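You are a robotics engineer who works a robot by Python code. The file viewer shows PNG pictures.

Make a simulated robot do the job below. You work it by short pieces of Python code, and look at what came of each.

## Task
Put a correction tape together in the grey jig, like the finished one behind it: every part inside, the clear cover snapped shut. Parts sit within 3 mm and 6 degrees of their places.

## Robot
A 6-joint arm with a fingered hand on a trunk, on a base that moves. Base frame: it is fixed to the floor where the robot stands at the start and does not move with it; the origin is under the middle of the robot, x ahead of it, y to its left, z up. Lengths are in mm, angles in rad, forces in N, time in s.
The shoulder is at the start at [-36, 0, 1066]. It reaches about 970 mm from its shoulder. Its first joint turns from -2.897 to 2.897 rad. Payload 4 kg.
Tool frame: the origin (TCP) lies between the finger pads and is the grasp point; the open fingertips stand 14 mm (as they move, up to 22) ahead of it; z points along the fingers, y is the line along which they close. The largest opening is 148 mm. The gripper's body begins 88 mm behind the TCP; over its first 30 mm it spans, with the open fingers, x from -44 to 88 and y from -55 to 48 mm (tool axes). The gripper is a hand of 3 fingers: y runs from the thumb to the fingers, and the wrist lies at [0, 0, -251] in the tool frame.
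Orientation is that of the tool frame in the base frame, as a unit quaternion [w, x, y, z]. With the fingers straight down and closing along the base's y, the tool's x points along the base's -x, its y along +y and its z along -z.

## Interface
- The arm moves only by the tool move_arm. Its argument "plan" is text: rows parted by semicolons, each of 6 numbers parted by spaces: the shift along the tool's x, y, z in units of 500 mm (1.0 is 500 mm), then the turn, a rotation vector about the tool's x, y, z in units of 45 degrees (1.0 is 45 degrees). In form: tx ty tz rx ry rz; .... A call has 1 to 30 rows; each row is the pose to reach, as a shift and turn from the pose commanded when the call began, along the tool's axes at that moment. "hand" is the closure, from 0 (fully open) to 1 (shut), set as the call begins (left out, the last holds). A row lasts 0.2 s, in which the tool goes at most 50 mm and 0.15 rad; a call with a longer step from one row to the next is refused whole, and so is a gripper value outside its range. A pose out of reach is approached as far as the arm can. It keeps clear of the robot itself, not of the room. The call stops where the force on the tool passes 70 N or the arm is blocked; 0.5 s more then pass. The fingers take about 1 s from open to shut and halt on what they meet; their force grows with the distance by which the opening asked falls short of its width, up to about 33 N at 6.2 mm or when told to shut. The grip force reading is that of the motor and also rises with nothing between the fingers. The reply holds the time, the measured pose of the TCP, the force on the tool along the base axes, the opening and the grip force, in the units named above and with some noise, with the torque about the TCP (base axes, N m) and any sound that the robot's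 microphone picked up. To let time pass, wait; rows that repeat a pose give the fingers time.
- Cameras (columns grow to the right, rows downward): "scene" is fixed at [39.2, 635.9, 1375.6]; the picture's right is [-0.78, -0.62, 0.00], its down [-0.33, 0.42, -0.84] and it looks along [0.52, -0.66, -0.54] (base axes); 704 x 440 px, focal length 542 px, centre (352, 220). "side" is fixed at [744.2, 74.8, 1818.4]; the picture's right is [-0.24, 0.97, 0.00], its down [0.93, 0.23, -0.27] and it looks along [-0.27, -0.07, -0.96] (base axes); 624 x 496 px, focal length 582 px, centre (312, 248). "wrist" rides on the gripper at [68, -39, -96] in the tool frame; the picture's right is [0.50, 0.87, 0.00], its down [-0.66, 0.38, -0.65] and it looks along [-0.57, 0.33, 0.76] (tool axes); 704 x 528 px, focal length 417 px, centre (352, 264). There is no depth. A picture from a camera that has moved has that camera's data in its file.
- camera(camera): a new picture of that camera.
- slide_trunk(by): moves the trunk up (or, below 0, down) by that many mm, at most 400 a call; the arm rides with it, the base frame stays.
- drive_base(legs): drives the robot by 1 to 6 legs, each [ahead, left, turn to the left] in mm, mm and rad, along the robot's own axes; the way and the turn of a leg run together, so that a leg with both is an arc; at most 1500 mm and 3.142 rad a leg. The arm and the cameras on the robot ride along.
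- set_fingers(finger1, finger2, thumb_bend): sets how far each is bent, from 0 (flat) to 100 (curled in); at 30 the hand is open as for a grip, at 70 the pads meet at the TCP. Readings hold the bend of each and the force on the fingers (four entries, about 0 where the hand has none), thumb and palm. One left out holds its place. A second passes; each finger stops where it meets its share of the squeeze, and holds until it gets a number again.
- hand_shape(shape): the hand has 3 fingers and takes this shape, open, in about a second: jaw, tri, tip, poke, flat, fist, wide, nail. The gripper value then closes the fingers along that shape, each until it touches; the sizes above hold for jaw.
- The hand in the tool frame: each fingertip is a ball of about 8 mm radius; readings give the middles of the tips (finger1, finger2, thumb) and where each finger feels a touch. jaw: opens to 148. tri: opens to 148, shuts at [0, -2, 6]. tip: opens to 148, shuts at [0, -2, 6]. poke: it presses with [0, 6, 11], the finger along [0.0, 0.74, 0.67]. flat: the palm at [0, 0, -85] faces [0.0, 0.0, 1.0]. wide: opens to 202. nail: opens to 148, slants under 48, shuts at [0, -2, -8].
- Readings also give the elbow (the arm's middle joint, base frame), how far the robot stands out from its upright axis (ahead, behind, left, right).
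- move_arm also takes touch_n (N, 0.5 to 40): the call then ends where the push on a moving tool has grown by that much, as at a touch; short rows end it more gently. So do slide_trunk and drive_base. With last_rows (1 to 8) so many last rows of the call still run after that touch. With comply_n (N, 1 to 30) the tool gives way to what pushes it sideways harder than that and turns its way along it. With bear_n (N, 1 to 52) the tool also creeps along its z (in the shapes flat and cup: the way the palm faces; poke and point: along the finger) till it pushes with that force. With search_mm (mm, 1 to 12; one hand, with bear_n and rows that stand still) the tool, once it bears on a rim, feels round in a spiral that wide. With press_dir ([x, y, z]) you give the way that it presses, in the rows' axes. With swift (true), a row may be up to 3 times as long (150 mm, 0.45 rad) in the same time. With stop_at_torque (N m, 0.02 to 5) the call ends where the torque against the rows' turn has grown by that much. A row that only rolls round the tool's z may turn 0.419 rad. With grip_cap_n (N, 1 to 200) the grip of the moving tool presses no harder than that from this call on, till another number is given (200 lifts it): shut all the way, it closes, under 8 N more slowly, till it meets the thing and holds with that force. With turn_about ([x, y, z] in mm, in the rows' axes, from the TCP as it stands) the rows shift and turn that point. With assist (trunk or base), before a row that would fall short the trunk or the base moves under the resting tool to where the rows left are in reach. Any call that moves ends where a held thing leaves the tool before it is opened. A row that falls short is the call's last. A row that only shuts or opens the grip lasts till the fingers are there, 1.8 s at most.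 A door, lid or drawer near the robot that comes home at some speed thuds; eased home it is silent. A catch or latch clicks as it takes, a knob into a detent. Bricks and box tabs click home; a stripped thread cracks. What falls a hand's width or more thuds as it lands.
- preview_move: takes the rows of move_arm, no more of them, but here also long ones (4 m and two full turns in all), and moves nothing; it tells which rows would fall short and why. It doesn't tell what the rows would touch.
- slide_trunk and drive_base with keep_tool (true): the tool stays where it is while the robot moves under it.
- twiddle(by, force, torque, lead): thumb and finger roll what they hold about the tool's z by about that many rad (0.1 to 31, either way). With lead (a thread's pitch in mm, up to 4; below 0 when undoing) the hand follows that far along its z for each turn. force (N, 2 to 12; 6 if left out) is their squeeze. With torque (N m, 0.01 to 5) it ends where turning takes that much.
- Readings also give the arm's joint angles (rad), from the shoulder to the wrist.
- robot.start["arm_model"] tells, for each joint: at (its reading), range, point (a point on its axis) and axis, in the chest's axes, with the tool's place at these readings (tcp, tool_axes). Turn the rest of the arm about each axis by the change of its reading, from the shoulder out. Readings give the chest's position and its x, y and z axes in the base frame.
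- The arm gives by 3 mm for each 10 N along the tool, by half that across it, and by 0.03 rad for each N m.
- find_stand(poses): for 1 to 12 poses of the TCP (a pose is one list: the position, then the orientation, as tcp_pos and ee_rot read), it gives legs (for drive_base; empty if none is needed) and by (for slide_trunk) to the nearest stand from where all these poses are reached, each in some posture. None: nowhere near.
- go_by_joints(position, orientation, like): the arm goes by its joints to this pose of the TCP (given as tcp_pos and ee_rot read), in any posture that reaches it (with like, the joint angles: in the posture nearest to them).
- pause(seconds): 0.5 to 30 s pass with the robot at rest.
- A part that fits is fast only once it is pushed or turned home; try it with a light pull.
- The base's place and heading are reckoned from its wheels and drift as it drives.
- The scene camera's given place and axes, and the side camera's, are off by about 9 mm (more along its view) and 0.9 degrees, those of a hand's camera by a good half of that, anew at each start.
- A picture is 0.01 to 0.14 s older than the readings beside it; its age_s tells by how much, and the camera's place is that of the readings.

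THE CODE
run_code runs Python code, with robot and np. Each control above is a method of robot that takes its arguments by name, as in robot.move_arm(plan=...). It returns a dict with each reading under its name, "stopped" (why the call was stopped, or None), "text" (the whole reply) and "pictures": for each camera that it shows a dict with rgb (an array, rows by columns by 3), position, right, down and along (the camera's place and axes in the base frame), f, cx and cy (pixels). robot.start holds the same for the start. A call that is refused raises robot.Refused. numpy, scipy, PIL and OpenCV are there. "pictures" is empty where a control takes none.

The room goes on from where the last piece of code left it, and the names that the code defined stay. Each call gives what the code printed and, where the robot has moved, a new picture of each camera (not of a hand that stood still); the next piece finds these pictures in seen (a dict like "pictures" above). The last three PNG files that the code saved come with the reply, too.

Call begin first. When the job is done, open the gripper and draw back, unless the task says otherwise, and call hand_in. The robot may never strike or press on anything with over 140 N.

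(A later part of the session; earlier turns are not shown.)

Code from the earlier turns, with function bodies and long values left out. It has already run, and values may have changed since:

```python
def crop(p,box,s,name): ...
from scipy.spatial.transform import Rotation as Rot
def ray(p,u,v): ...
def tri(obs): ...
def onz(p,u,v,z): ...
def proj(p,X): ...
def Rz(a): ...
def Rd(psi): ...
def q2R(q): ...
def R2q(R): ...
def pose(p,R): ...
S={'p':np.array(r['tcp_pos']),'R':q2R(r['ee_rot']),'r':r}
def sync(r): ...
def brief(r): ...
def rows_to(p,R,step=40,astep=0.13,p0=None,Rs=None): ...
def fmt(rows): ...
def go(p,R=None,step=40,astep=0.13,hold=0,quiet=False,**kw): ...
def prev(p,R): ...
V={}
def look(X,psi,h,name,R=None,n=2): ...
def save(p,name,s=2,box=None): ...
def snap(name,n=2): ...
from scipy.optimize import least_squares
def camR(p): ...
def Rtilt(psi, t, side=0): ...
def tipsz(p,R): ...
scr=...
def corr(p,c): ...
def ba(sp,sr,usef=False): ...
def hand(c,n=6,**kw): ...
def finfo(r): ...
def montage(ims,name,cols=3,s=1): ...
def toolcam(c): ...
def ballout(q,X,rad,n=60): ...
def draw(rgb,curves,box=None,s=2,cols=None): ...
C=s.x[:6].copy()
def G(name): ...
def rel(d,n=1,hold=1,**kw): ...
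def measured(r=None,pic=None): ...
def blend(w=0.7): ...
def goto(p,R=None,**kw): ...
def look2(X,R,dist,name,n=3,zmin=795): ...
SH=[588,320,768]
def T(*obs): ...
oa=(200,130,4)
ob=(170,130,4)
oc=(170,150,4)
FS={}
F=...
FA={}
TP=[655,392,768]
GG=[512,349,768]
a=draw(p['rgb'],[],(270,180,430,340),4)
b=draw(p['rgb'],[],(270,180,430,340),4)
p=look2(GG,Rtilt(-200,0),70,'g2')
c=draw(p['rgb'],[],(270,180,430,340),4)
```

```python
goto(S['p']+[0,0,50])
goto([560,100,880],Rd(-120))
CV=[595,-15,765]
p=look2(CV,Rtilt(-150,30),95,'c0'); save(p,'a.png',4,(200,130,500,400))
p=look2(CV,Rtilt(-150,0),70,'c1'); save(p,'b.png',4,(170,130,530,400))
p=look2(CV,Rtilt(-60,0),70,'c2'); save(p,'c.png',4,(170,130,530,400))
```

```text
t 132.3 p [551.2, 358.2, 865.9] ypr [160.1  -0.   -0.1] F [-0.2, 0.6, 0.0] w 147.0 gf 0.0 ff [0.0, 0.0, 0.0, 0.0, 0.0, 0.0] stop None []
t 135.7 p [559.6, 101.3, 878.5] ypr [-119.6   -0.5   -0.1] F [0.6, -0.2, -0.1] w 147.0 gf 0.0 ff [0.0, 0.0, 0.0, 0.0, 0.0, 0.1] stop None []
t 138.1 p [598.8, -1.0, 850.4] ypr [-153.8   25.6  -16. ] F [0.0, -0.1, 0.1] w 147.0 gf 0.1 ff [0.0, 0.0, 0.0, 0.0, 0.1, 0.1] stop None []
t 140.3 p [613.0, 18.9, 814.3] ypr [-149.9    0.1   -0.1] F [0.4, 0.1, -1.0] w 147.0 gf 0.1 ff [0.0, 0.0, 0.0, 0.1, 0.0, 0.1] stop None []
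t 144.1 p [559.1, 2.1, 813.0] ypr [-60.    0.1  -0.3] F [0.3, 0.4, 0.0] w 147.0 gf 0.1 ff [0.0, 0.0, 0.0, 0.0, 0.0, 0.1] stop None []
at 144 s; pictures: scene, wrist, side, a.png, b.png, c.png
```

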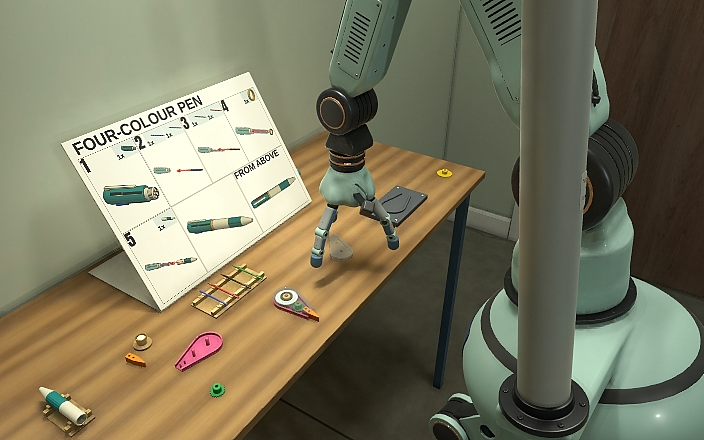

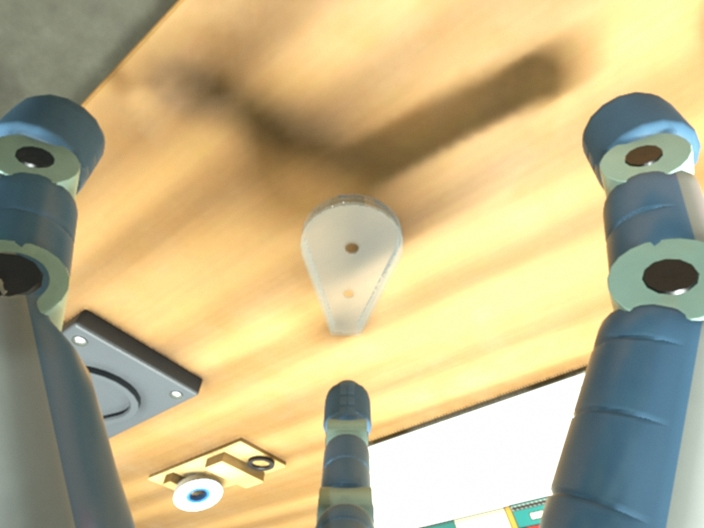

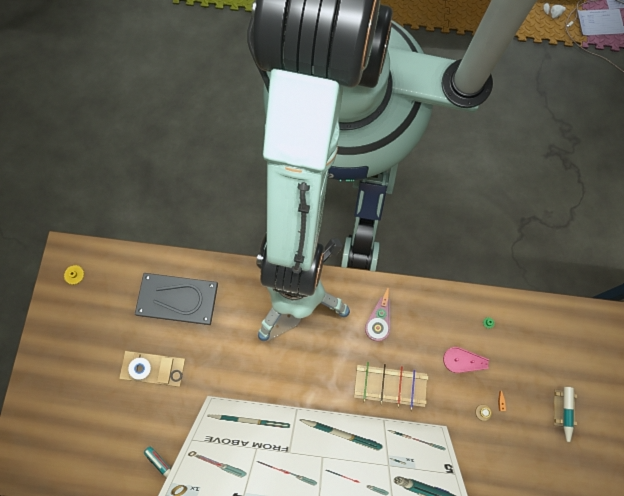

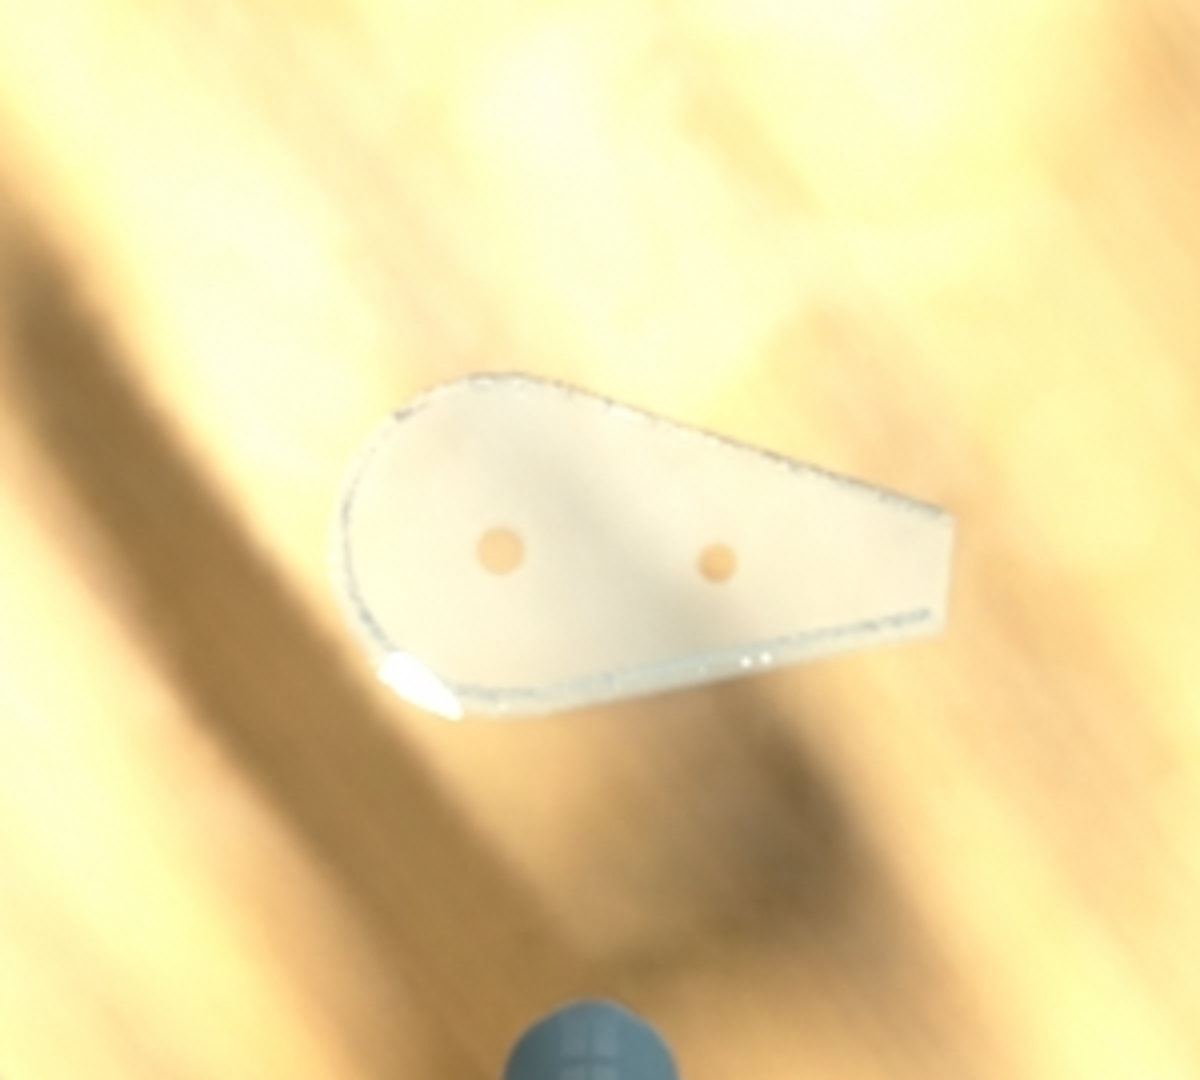

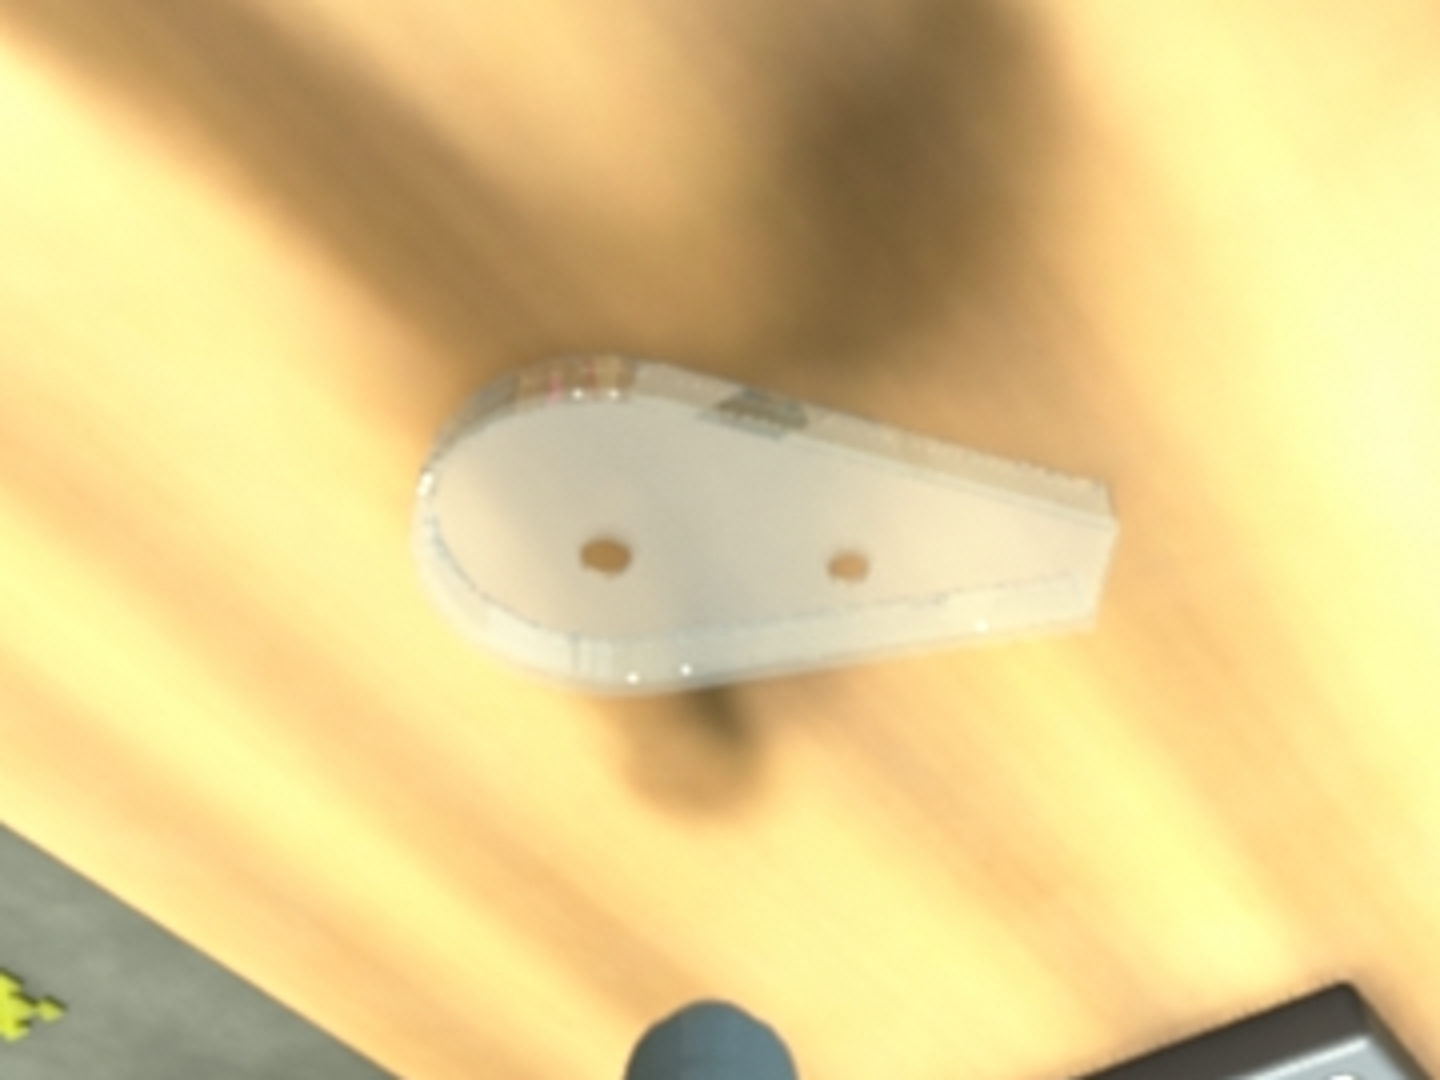

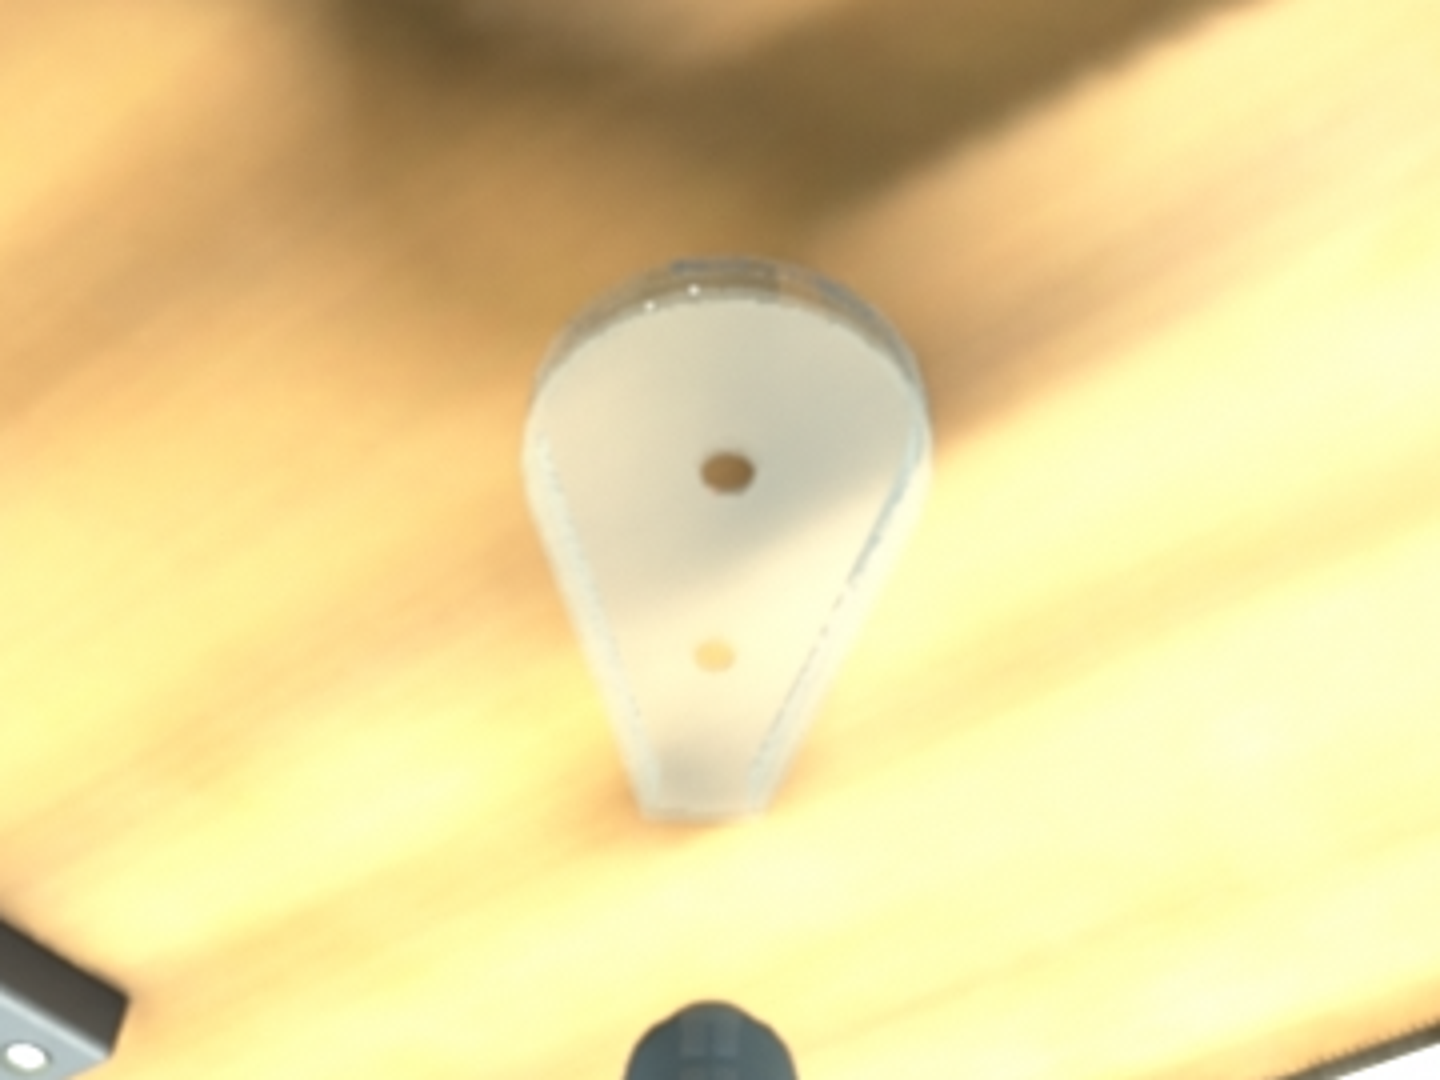

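```python
goto(S['p']+[0,0,60])
goto([620,-220,880],Rd(-30))
RK=[738,-215,772]
p=look2(RK,Rtilt(-30,0),85,'r0',zmin=805); save(p,'a.png',4,(170,130,530,400))
p=look2(RK,Rtilt(-30,-20),130,'r1',zmin=805); save(p,'b.png',4,(170,170,530,370))
p=look2([738,-220,772],Rtilt(30,20),110,'r2',zmin=805); save(p,'c.png',4,(170,130,530,400))
```

```text
t 145.2 p [559.6, 2.1, 873.0] ypr [-60.    0.1  -0.3] F [0.7, -0.6, -0.4] w 147.0 gf 0.1 ff [0.0, 0.0, 0.0, 0.1, 0.0, 0.0] stop None []
t 147.7 p [620.8, -220.0, 881.2] ypr [-30.   -0.3  -0.5] F [-0.1, 0.3, -0.7] w 147.0 gf 0.0 ff [0.0, 0.0, 0.0, 0.1, 0.1, 0.0] stop None []
t 149.5 p [689.7, -216.3, 832.7] ypr [-30.   -0.3   0.1] F [-0.5, -0.3, -0.6] w 147.0 gf 0.0 ff [0.1, 0.1, 0.0, 0.0, 0.0, 0.0] stop None []
t 151.4 p [633.2, -216.4, 834.2] ypr [-31.5 -17.1  10.1] F [-0.4, 0.6, 1.1] w 147.0 gf 0.0 ff [0.0, 0.1, 0.1, 0.0, 0.1, 0.0] stop None []
t 154.6 p [723.1, -250.2, 868.9] ypr [ 28.5  16.9 -10.2] F [-0.5, -0.2, -0.1] w 147.0 gf 0.0 ff [0.0, 0.1, 0.0, 0.1, 0.0, 0.1] stop None []
at 155 s; pictures: scene, wrist, side, a.png, b.png, c.png
```

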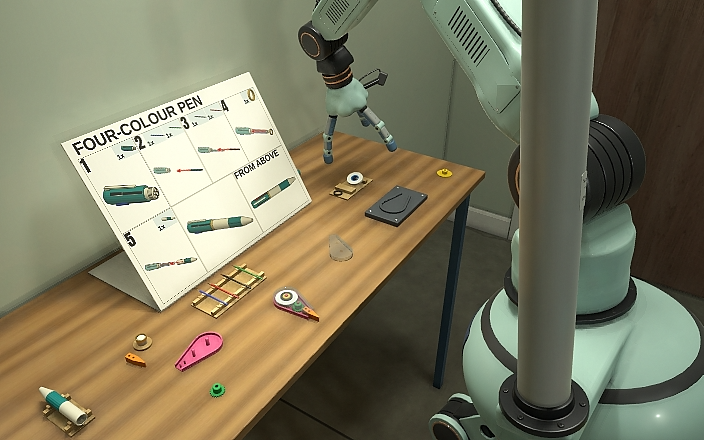

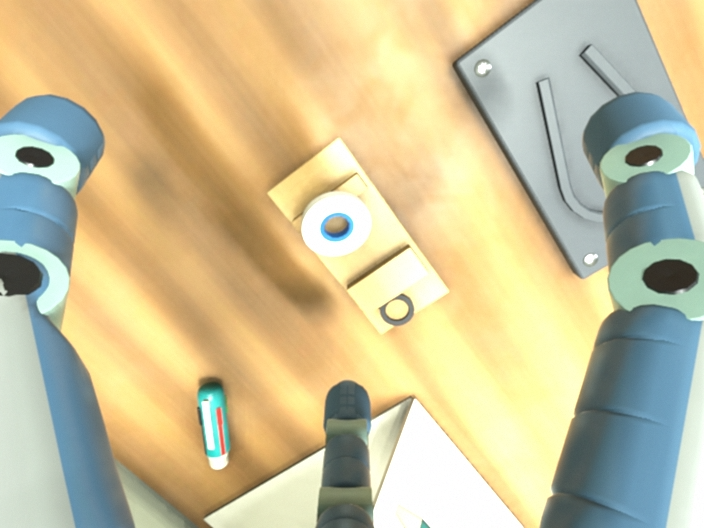

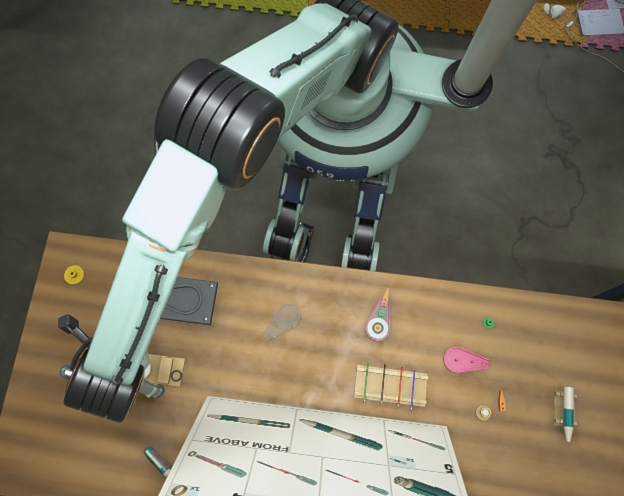

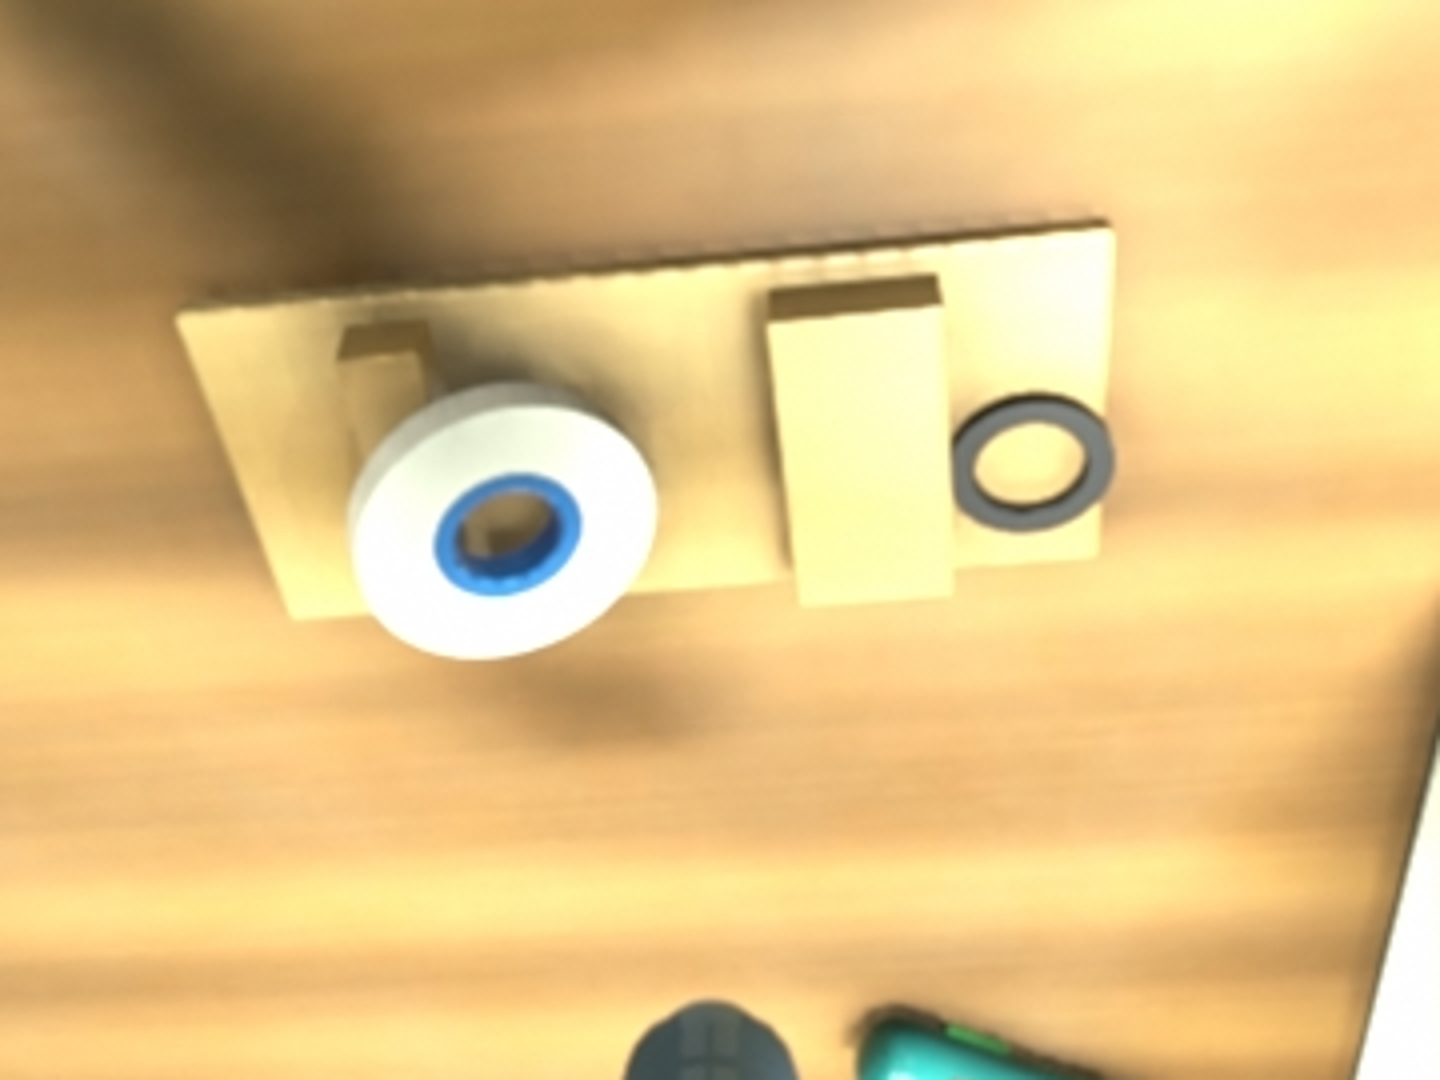

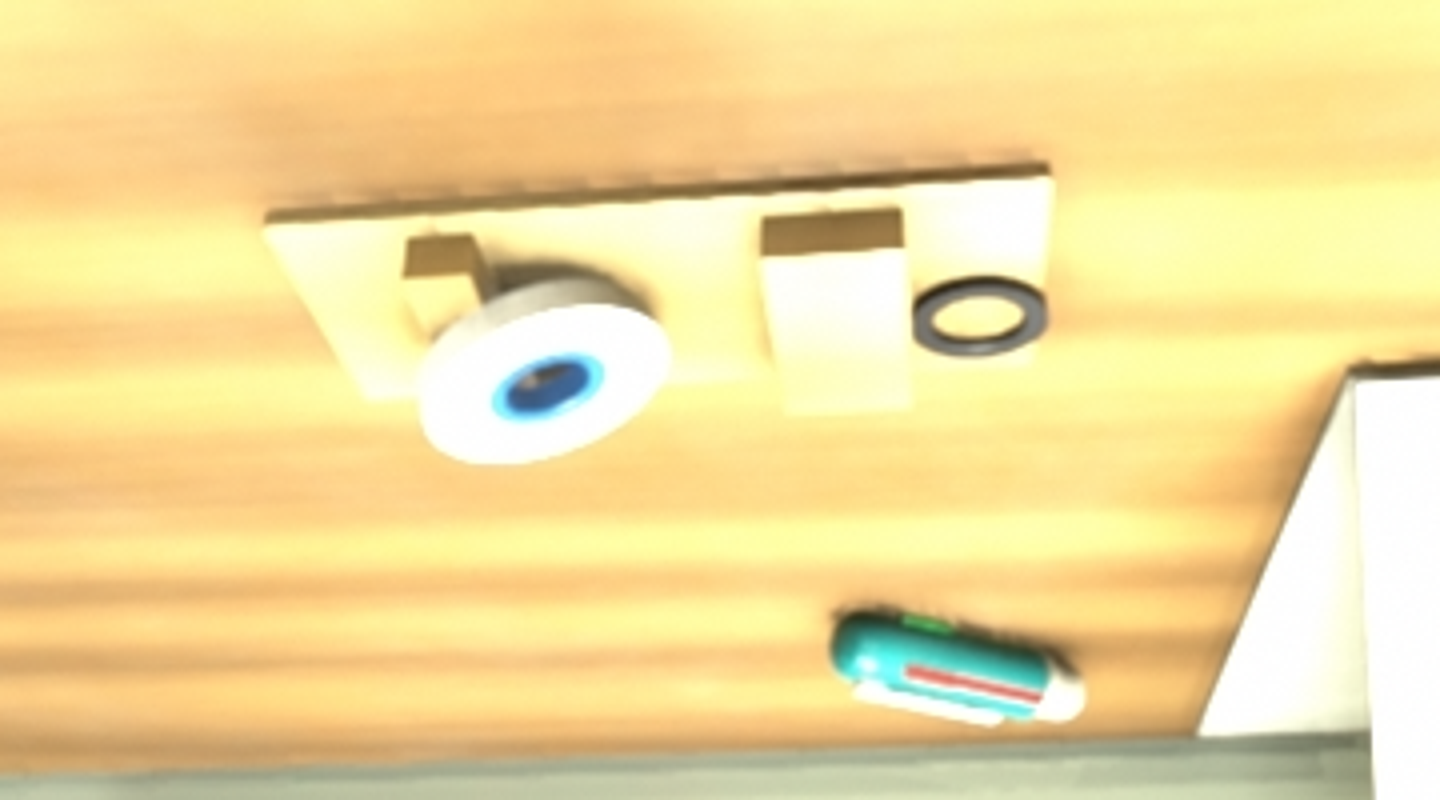

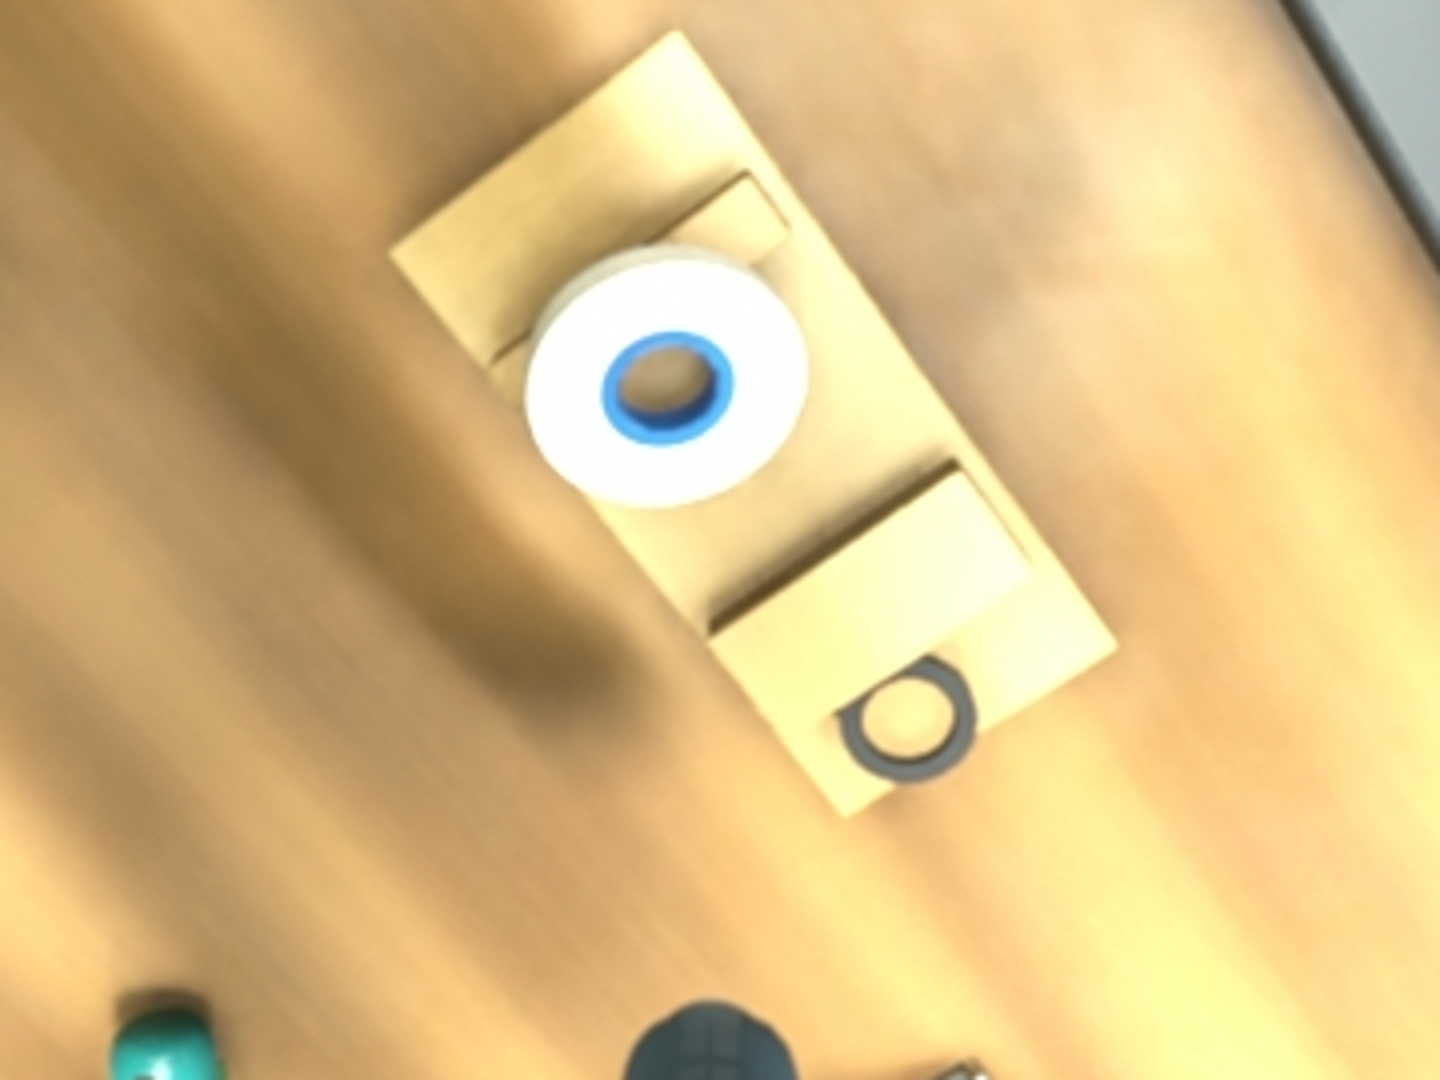

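```python
goto([640,-380,880],Rd(0))
YG=[603,-425,766]
p=look2(YG,Rtilt(-10,0),70,'y0'); a=draw(p['rgb'],[],(270,180,430,340),4)
p=look2(YG,Rtilt(-100,0),70,'y1'); b=draw(p['rgb'],[],(270,180,430,340),4)
p=look2(YG,Rtilt(-190,0),70,'y2'); c=draw(p['rgb'],[],(270,180,430,340),4)
p=look2(YG,Rtilt(-130,28),95,'y3'); d=draw(p['rgb'],[],(270,180,430,340),4)
montage([a,b,c,d],'a.png',2)
```

```text
t 156.8 p [638.7, -379.9, 879.7] ypr [ 0.   0.  -0.3] F [-0.7, -0.5, -1.3] w 147.0 gf 0.1 ff [0.1, 0.0, 0.0, 0.0, 0.1, 0.1] stop None []
t 158.7 p [567.1, -440.5, 815.4] ypr [-9.5  0.   0. ] F [-0.5, 0.1, 1.1] w 147.0 gf 0.1 ff [0.0, 0.1, 0.1, 0.0, 0.0, 0.1] stop None []
t 161.9 p [586.9, -389.1, 814.4] ypr [-99.8   0.1  -0.1] F [-0.5, -0.7, 1.1] w 147.0 gf 0.0 ff [0.0, 0.0, 0.1, 0.0, 0.1, 0.0] stop None []
t 165.7 p [640.2, -409.0, 815.1] ypr [170.2   0.3  -0. ] F [0.2, -0.8, -0.6] w 147.0 gf 0.0 ff [0.1, 0.0, 0.0, 0.0, 0.1, 0.1] stop None []
t 168.7 p [603.7, -408.1, 851.9] ypr [-132.9   23.9  -15.1] F [-1.3, 0.0, 0.5] w 147.0 gf 0.0 ff [0.1, 0.0, 0.0, 0.0, 0.0, 0.1] stop None []
at 169 s; pictures: scene, wrist, side, a.png
```

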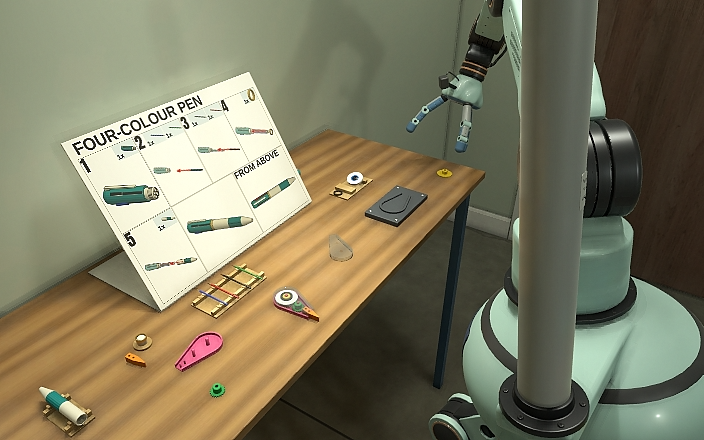

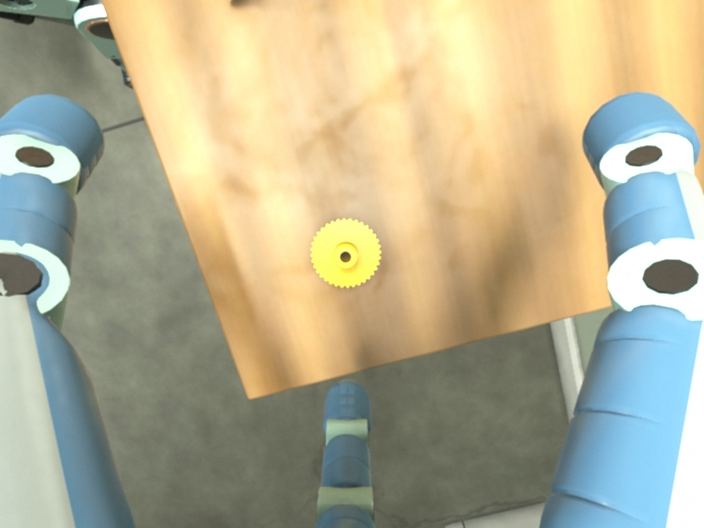

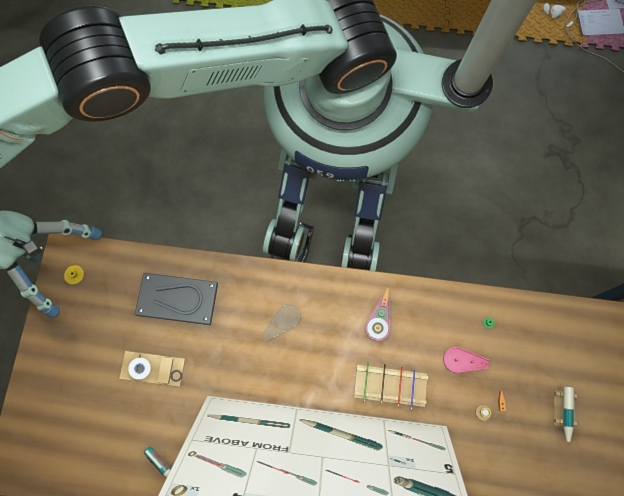

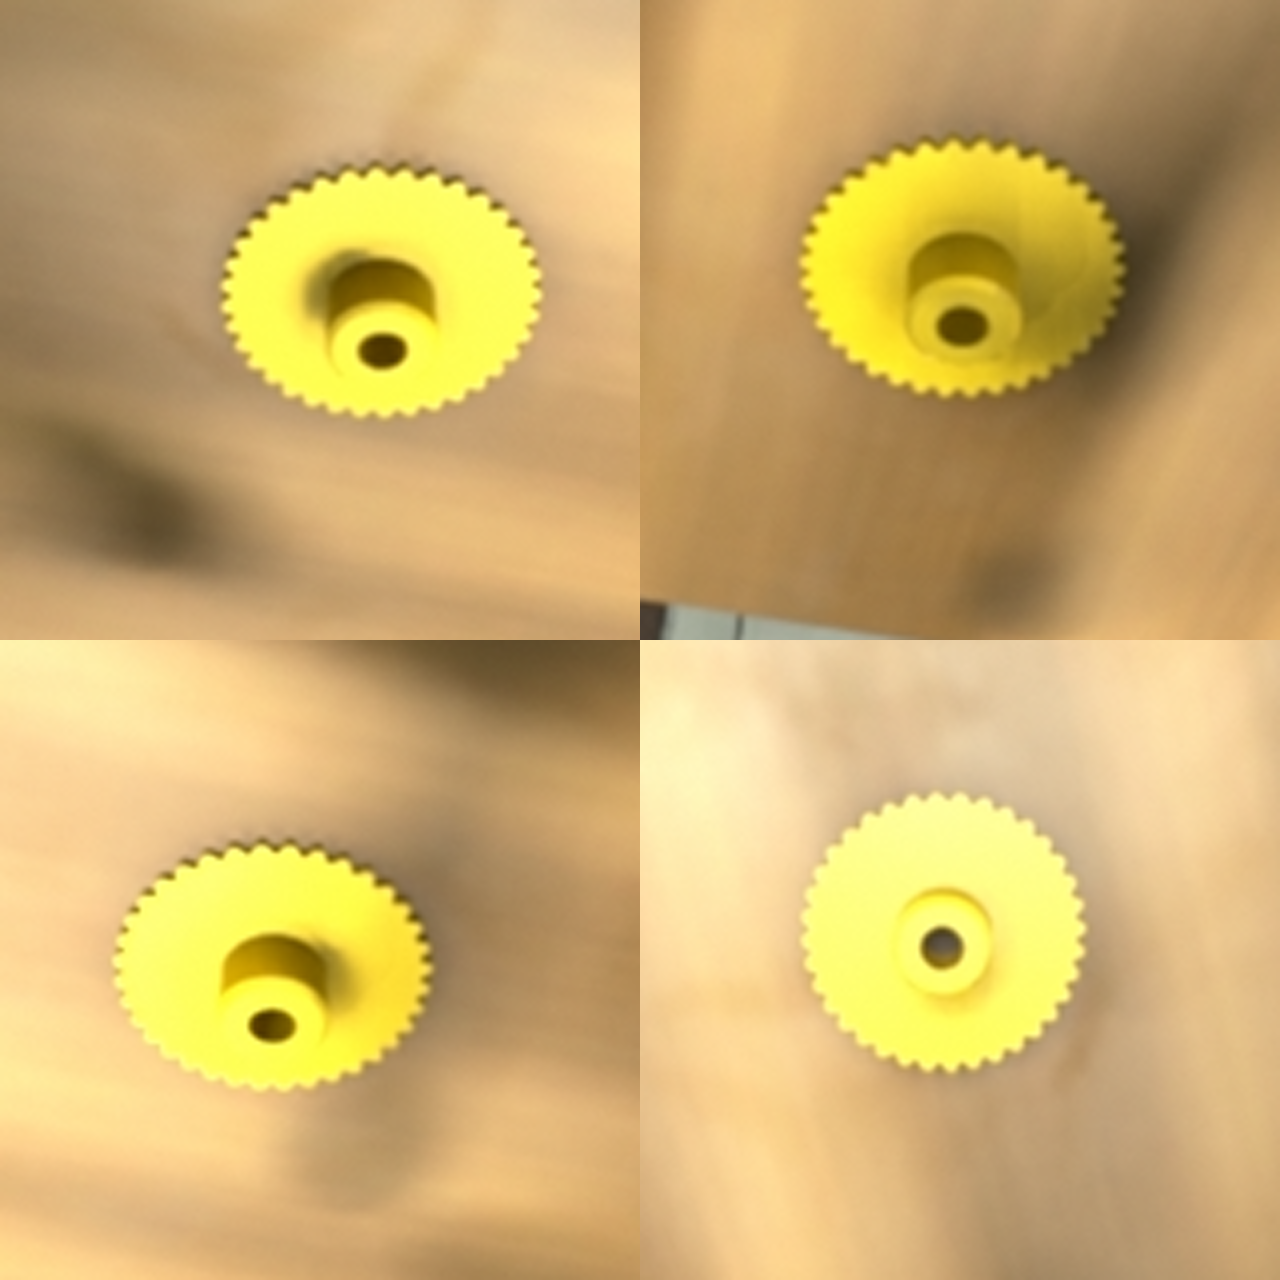

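```python
OBS=[]
def add(pt,k,o,uv): OBS.append((pt,k,o[0]+uv[0]/o[2],o[1]+uv[1]/o[2]))
scr['jig4']=[(629,655),(559,368),(786,345),(799,643)]
for k in scr:
    for j in range(4): add('scr%d'%j,k,(0,0,2),scr[k][j])
F={'big':[(624,692),(565,583),(636,481)],'small':[(598,481),(812,567),(786,633)],'pin1':[(584,333),(967,516),(867,686)],'pin2':[(579,270),(1038,513),(901,718)]}
for k,v in F.items():
    for n,o,uv in zip(('h0','h1','h2'),(oa,ob,ob),v): add('sh_'+k,n,o,uv)
add('sh_big','g2',(0,0,1),(531,128)); add('sh_small','g2',(0,0,1),(451,121.5))
F={'big':[(629,540),(748,528),(748,462)],'small':[(406,531),(494,519),(546,458)],'h1':[(267,521),(334,499),(417,440)],'h2':[(203,519),(261,497),(361,439)],'nose':[(30,512),(60,491),(203,437)]}
for k,v in F.items():
    for n,o,uv in zip(('s0','s1','s2'),(oa,ob,oc),v): add('sa_'+k,n,o,uv)
od=(270,180,4)
F={'h1':[(342,335),(968-640,330),(1612-1280,336)],'h2':[(395,297),(952-640,277),(1550-1280,329)],'nose':[(550,193),(903-640,117),(1378-1280,312)],'c1':[(291,331),(940-640,366),(1641-1280,375)],'c2':[(344,377),(1017-640,352),(1650-1280,307)]}
F['c1']=[(291,331),(940-640,366),(1641-1280,375)]
for k,v in F.items():
    for n,uv in zip(('t0','t1','t2'),v): add('tip_'+k,n,od,uv)
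add('tip_h1','h1',ob,(1249,901));add('tip_h2','h1',ob,(1246,866));add('tip_h1','h2',ob,(602,1030));add('tip_h2','h2',ob,(640,1009))
for n,uv in zip(('g0','g1','g2'),[(317,345),(956-640,358),(1614-1280,375)]): add('green',n,od,uv)
add('green','h2',(0,0,1),(542,246))
for n,uv in zip(('y0','y1','y2','y3'),[(382.5,351),(962.5-640,326),(272,1026-640),(942-640,948-640)]): add('yellow',n,od,uv)
F={'big':[(500,551),(605,556),(727,472)],'small':[(717,563),(848,567),(714,656)]}
for k,v in F.items():
    for n,o,uv in zip(('c0','c1','c2'),(oa,ob,ob),v): add('cv_'+k,n,o,uv)
oe=(170,170,4)
F={'reel':[(508,535),(548,387),(668,388)],'ring':[(1033,467),(981,321),(908,721)],'b0':[(177,319),(264,227),(678,30)],'b1':[(1115,231),(1053,178),(1119,647)],'b2':[(1099,555),None,(846,818)],'b3':[(294,619),None,(389,254)],
'k0':[(768,323),(761,257),(959,472)],'k1':[(943,305),(905,247),(1031,574)],'k3':[(802,607),(786,415),(708,640)],'n0':[(336,361),(402,278),(751,177)],'n1':[(420,351),(471,273),(790,232)]}
for k,v in F.items():
    for n,o,uv in zip(('r0','r1','r2'),(ob,oe,ob),v):
        if uv: add('rk_'+k,n,o,uv)
for n,uv in (('jig5',(1160,397)),('jig6',(1029,853)),('jig4',(1152,406)),('jig1',(1029,766))): add('rk_ring',n,(0,0,2),uv)
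for n,uv in (('jig6',(854,984)),('jig4',(1105,587)),('jig1',(842,853)),('jig7',(565,770))): add('rk_reel',n,(0,0,2),uv)
for n,uv in (('jig5',(1044,378)),('jig6',(993,752)),('jig4',(1041,384)),('jig1',(1016,697))): add('rk_b1',n,(0,0,2),uv)
add('scr2','r2',(0,0,1),(590,259.5));add('scr3','r2',(0,0,1),(483.5,68.5))
def toolpose(k):
    p=V[k]; return measured(p['last'],p)
def mkcam(tp,tR,c):
    q=toolcam(c); return {'position':tp+tR@q['position'],'right':tR@q['right'],'down':tR@q['down'],'along':tR@q['along'],'f':q['f'],'cx':352.,'cy':264.}
def G(k): 
    q=mkcam(*toolpose(k),C); q['rgb']=V[k]['rgb']; return q
def gba(sp=0.35,sr=0.0015):
    views=sorted({o[1] for o in OBS}); names=sorted({o[0] for o in OBS}); TPs={k:toolpose(k) for k in views}
    X0=np.array([tri([(G(k),u,v) for n,k,u,v in OBS if n==m])[0] for m in names])
    idx={k:[(names.index(n),u,v) for n,kk,u,v in OBS if kk==k] for k in views}
    def res(x):
        c=x[:6];X=x[6:6+3*len(names)].reshape(-1,3);D=x[6+3*len(names):].reshape(-1,6);out=[]
        for k,d in zip(views,D):
            tp,tR=TPs[k]; q=mkcam(tp+d[:3],Rot.from_rotvec(d[3:]).as_matrix()@tR,c); I=np.array(idx[k])
            out.append(((proj(q,X[I[:,0].astype(int)])-I[:,1:])/0.4).ravel())
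        return np.concatenate(out+[c[:3]/6,c[3:]/0.01,(D[:,:3]/sp).ravel(),(D[:,3:]/sr).ravel()])
    s=least_squares(res,np.r_[C,X0.ravel(),np.zeros(6*len(views))],x_scale='jac',loss='soft_l1',f_scale=2,max_nfev=25)
    cov=np.linalg.inv(s.jac.T@s.jac); sd=np.sqrt(np.diag(cov))
    print('cost',2*s.cost,'dof',len(s.fun)-len(s.x),'c',s.x[:3],np.degrees(s.x[3:6]),'sd',sd[:3],np.degrees(sd[3:6]), toolcam(s.x[:6])['position'])
    X=s.x[6:6+3*len(names)].reshape(-1,3); D=s.x[6+3*len(names):].reshape(-1,6); print('pose rms',np.sqrt((D**2).mean(0))*[1,1,1,1000,1000,1000])
    return s.x[:6],dict(zip(names,X)),dict(zip(views,D)),s
C2,PT,DV,s=gba()
for k,v in PT.items(): print(k,v)
```

```text
cost 151.43381739277277 dof 179 c [ 2.07 -4.88 -6.6 ] [ 0.26  0.07 -0.07] sd [0.31 0.4  0.51] [0.09 0.09 0.1 ] [ 75.57 -41.21 -97.29]
pose rms [0.36 0.34 0.14 0.49 0.46 0.55]
cv_big [582.13  -9.05 768.08]
cv_small [605.49 -24.33 768.14]
green [510.17 348.56 771.24]
rk_b0 [ 711.32 -279.65  764.16]
rk_b1 [ 699.16 -171.4   764.25]
rk_b2 [ 748.13 -165.9   764.34]
rk_b3 [ 760.08 -274.08  764.44]
rk_k0 [ 706.88 -210.37  771.72]
rk_k1 [ 705.01 -191.03  771.01]
rk_k3 [ 749.58 -205.59  772.81]
rk_n0 [ 711.86 -259.65  772.09]
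rk_n1 [ 711.12 -250.28  771.35]
rk_reel [ 734.9  -241.56  776.01]
rk_ring [ 731.61 -177.05  766.46]
sa_big [567.48 152.52 774.66]
sa_h1 [521.64 154.55 771.87]
sa_h2 [513.66 154.81 771.82]
sa_nose [491.85 155.8  771.9 ]
sa_small [539.54 153.69 774.41]
scr0 [ 574.79 -279.58  772.98]
scr1 [ 562.03 -161.29  773.22]
scr2 [ 623.18 -154.49  773.03]
scr3 [ 636.01 -272.99  772.88]
sh_big [589.91 301.65 775.11]
sh_pin1 [585.03 347.15 769.13]
sh_pin2 [584.4  355.05 768.88]
sh_small [587.04 329.22 775.2 ]
tip_c1 [659.03 389.51 770.47]
tip_c2 [656.97 398.38 770.64]
tip_h1 [653.98 392.94 770.3 ]
tip_h2 [646.24 391.09 770.22]
tip_nose [625.11 386.08 770.73]
yellow [ 599.47 -419.83  770.68]
at 169 s; pictures: none, as the robot has not moved
```

```python
C=C2.copy()
goto([600,-330,880],Rd(-90))
goto([560,-90,850],Rd(-90),hand=0.75)
goto([560,-90,790],Rd(-90))
def down(d,touch=2,step=1.0,**kw):
    n=int(np.ceil(d/step)); assert n<=30
    dd=S['R'].T@np.array([0,0,-d])/500
    r=robot.move_arm(plan=fmt([np.r_[dd*(i+1)/n,0,0,0] for i in range(n)]),touch_n=touch,**kw); S['r']=r
    if r['stopped']: S['p']=measured()[0]
    else: S['p']=S['p']+[0,0,-d]
    brief(r); return r
r=down(20,2,1.0); print(r['text'])
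r=robot.pause(seconds=1); print(r['text']); print(measured(r,robot.camera(camera='wrist')['pictures']['wrist'])[0])
```

```text
t 171.5 p [599.7, -330.2, 879.5] ypr [-90.2  -0.   -0.3] F [-0.7, 0.3, 0.2] w 147.0 gf 0.0 ff [0.1, 0.0, 0.0, 0.0, 0.0, 0.1] stop None []
t 174.5 p [560.2, -90.4, 850.5] ypr [-90.2   0.2   0.2] F [-0.4, 0.6, 0.2] w 37.1 gf 0.0 ff [0.0, 0.0, 0.0, 0.1, 0.0, 0.0] stop None []
t 176.1 p [559.2, -90.1, 789.0] ypr [-89.5   0.1   0.2] F [0.7, 0.2, 0.0] w 37.1 gf 0.0 ff [0.1, 0.0, 0.1, 0.0, 0.0, 0.0] stop None []
t 180.1 p [557.8, -89.4, 774.7] ypr [-89.5   0.1   0.2] F [-0.3, 0.3, 1.2] w 37.0 gf 0.1 ff [0.0, 0.0, 0.1, 0.1, 0.6, 0.1] stop stopped in row 17: the force on the tool changed by as much as was asked; the commanded pose now lies on the row's line, as far along as the tool got ['touch: [-, -, [-1.0, -27.9, 15.1]]', "stopped in row 17: the force on the tool changed by as much as was asked; the commanded pose now lies on the row's line, as far along as the tool got"]
time_s: 180.1
tcp_pos: [557.8, -89.4, 774.7]
ee_rot: [0.001, 0.704, 0.71, 0.002]
ft_force: [-0.3, 0.3, 1.2]
torque: [0.02, 0.01, -0.01]
gripper_width: 37.0
gripper_force: 0.1
shape: tip
bend: [60.0, 60.0, 60.0]
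finger forces: [0.0, 0.0, 0.1, 0.1, 0.6, 0.1]
fingertips: [[22.8, 12.9, 5.9], [-22.5, 13.1, 5.5], [-0.1, -26.5, 6.2]]
touch: [-, -, [-1.0, -27.9, 15.1]]
joint angles: [0.248, 0.438, 0.0, 2.297, 0.185, 0.243, -0.431]
elbow: [443.4, -46.5, 1355.5]
joints allow a turn about the tool's z of: [3.491, -2.618]
trunk travel left (down, up): [-218.0, 99.0]
robot x, y, heading: [238.1, -1.3, -0.002]
stands out: [372.0, 304.0, 354.0, 260.0]
chest position: [175.0, 0.2, 1070.2]
chest axes: [[0.9852, 0.0002, -0.1717], [-0.0002, 1.0, 0.0], [0.1717, 0.0, 0.9852]]
stopped in row 17: the force on the tool changed by as much as was asked; the commanded pose now lies on the row's line, as far along as the tool got
time_s: 181.1
tcp_pos: [557.9, -89.4, 774.6]
ee_rot: [0.001, 0.704, 0.71, 0.002]
ft_force: [-0.1, 0.1, 0.5]
mean force: [0.18, 0.12, 0.49]
torque: [0.01, 0.0, -0.04]
gripper_width: 37.8
gripper_force: 0.1
shape: tip
bend: [60.0, 60.0, 60.0]
finger forces: [0.0, 0.0, 0.1, 0.0, 0.4, 0.0]
fingertips: [[22.8, 12.9, 5.9], [-22.5, 13.1, 5.5], [-0.5, -27.0, 6.1]]
touch: [-, -, [-2.1, -29.3, 14.9]]
joint angles: [0.248, 0.438, 0.0, 2.297, 0.187, 0.241, -0.431]
elbow: [443.4, -46.5, 1355.5]
trunk travel left (down, up): [-218.0, 99.0]
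robot x, y, heading: [238.1, -1.3, -0.002]
stands out: [372.0, 304.0, 354.0, 260.0]
chest position: [175.0, 0.2, 1070.2]
chest axes: [[0.9851, 0.0002, -0.1717], [-0.0002, 1.0, 0.0], [0.1717, 0.0, 0.9851]]
[557.85 -88.14 774.21]
at 181 s; pictures: scene, wrist, side
```

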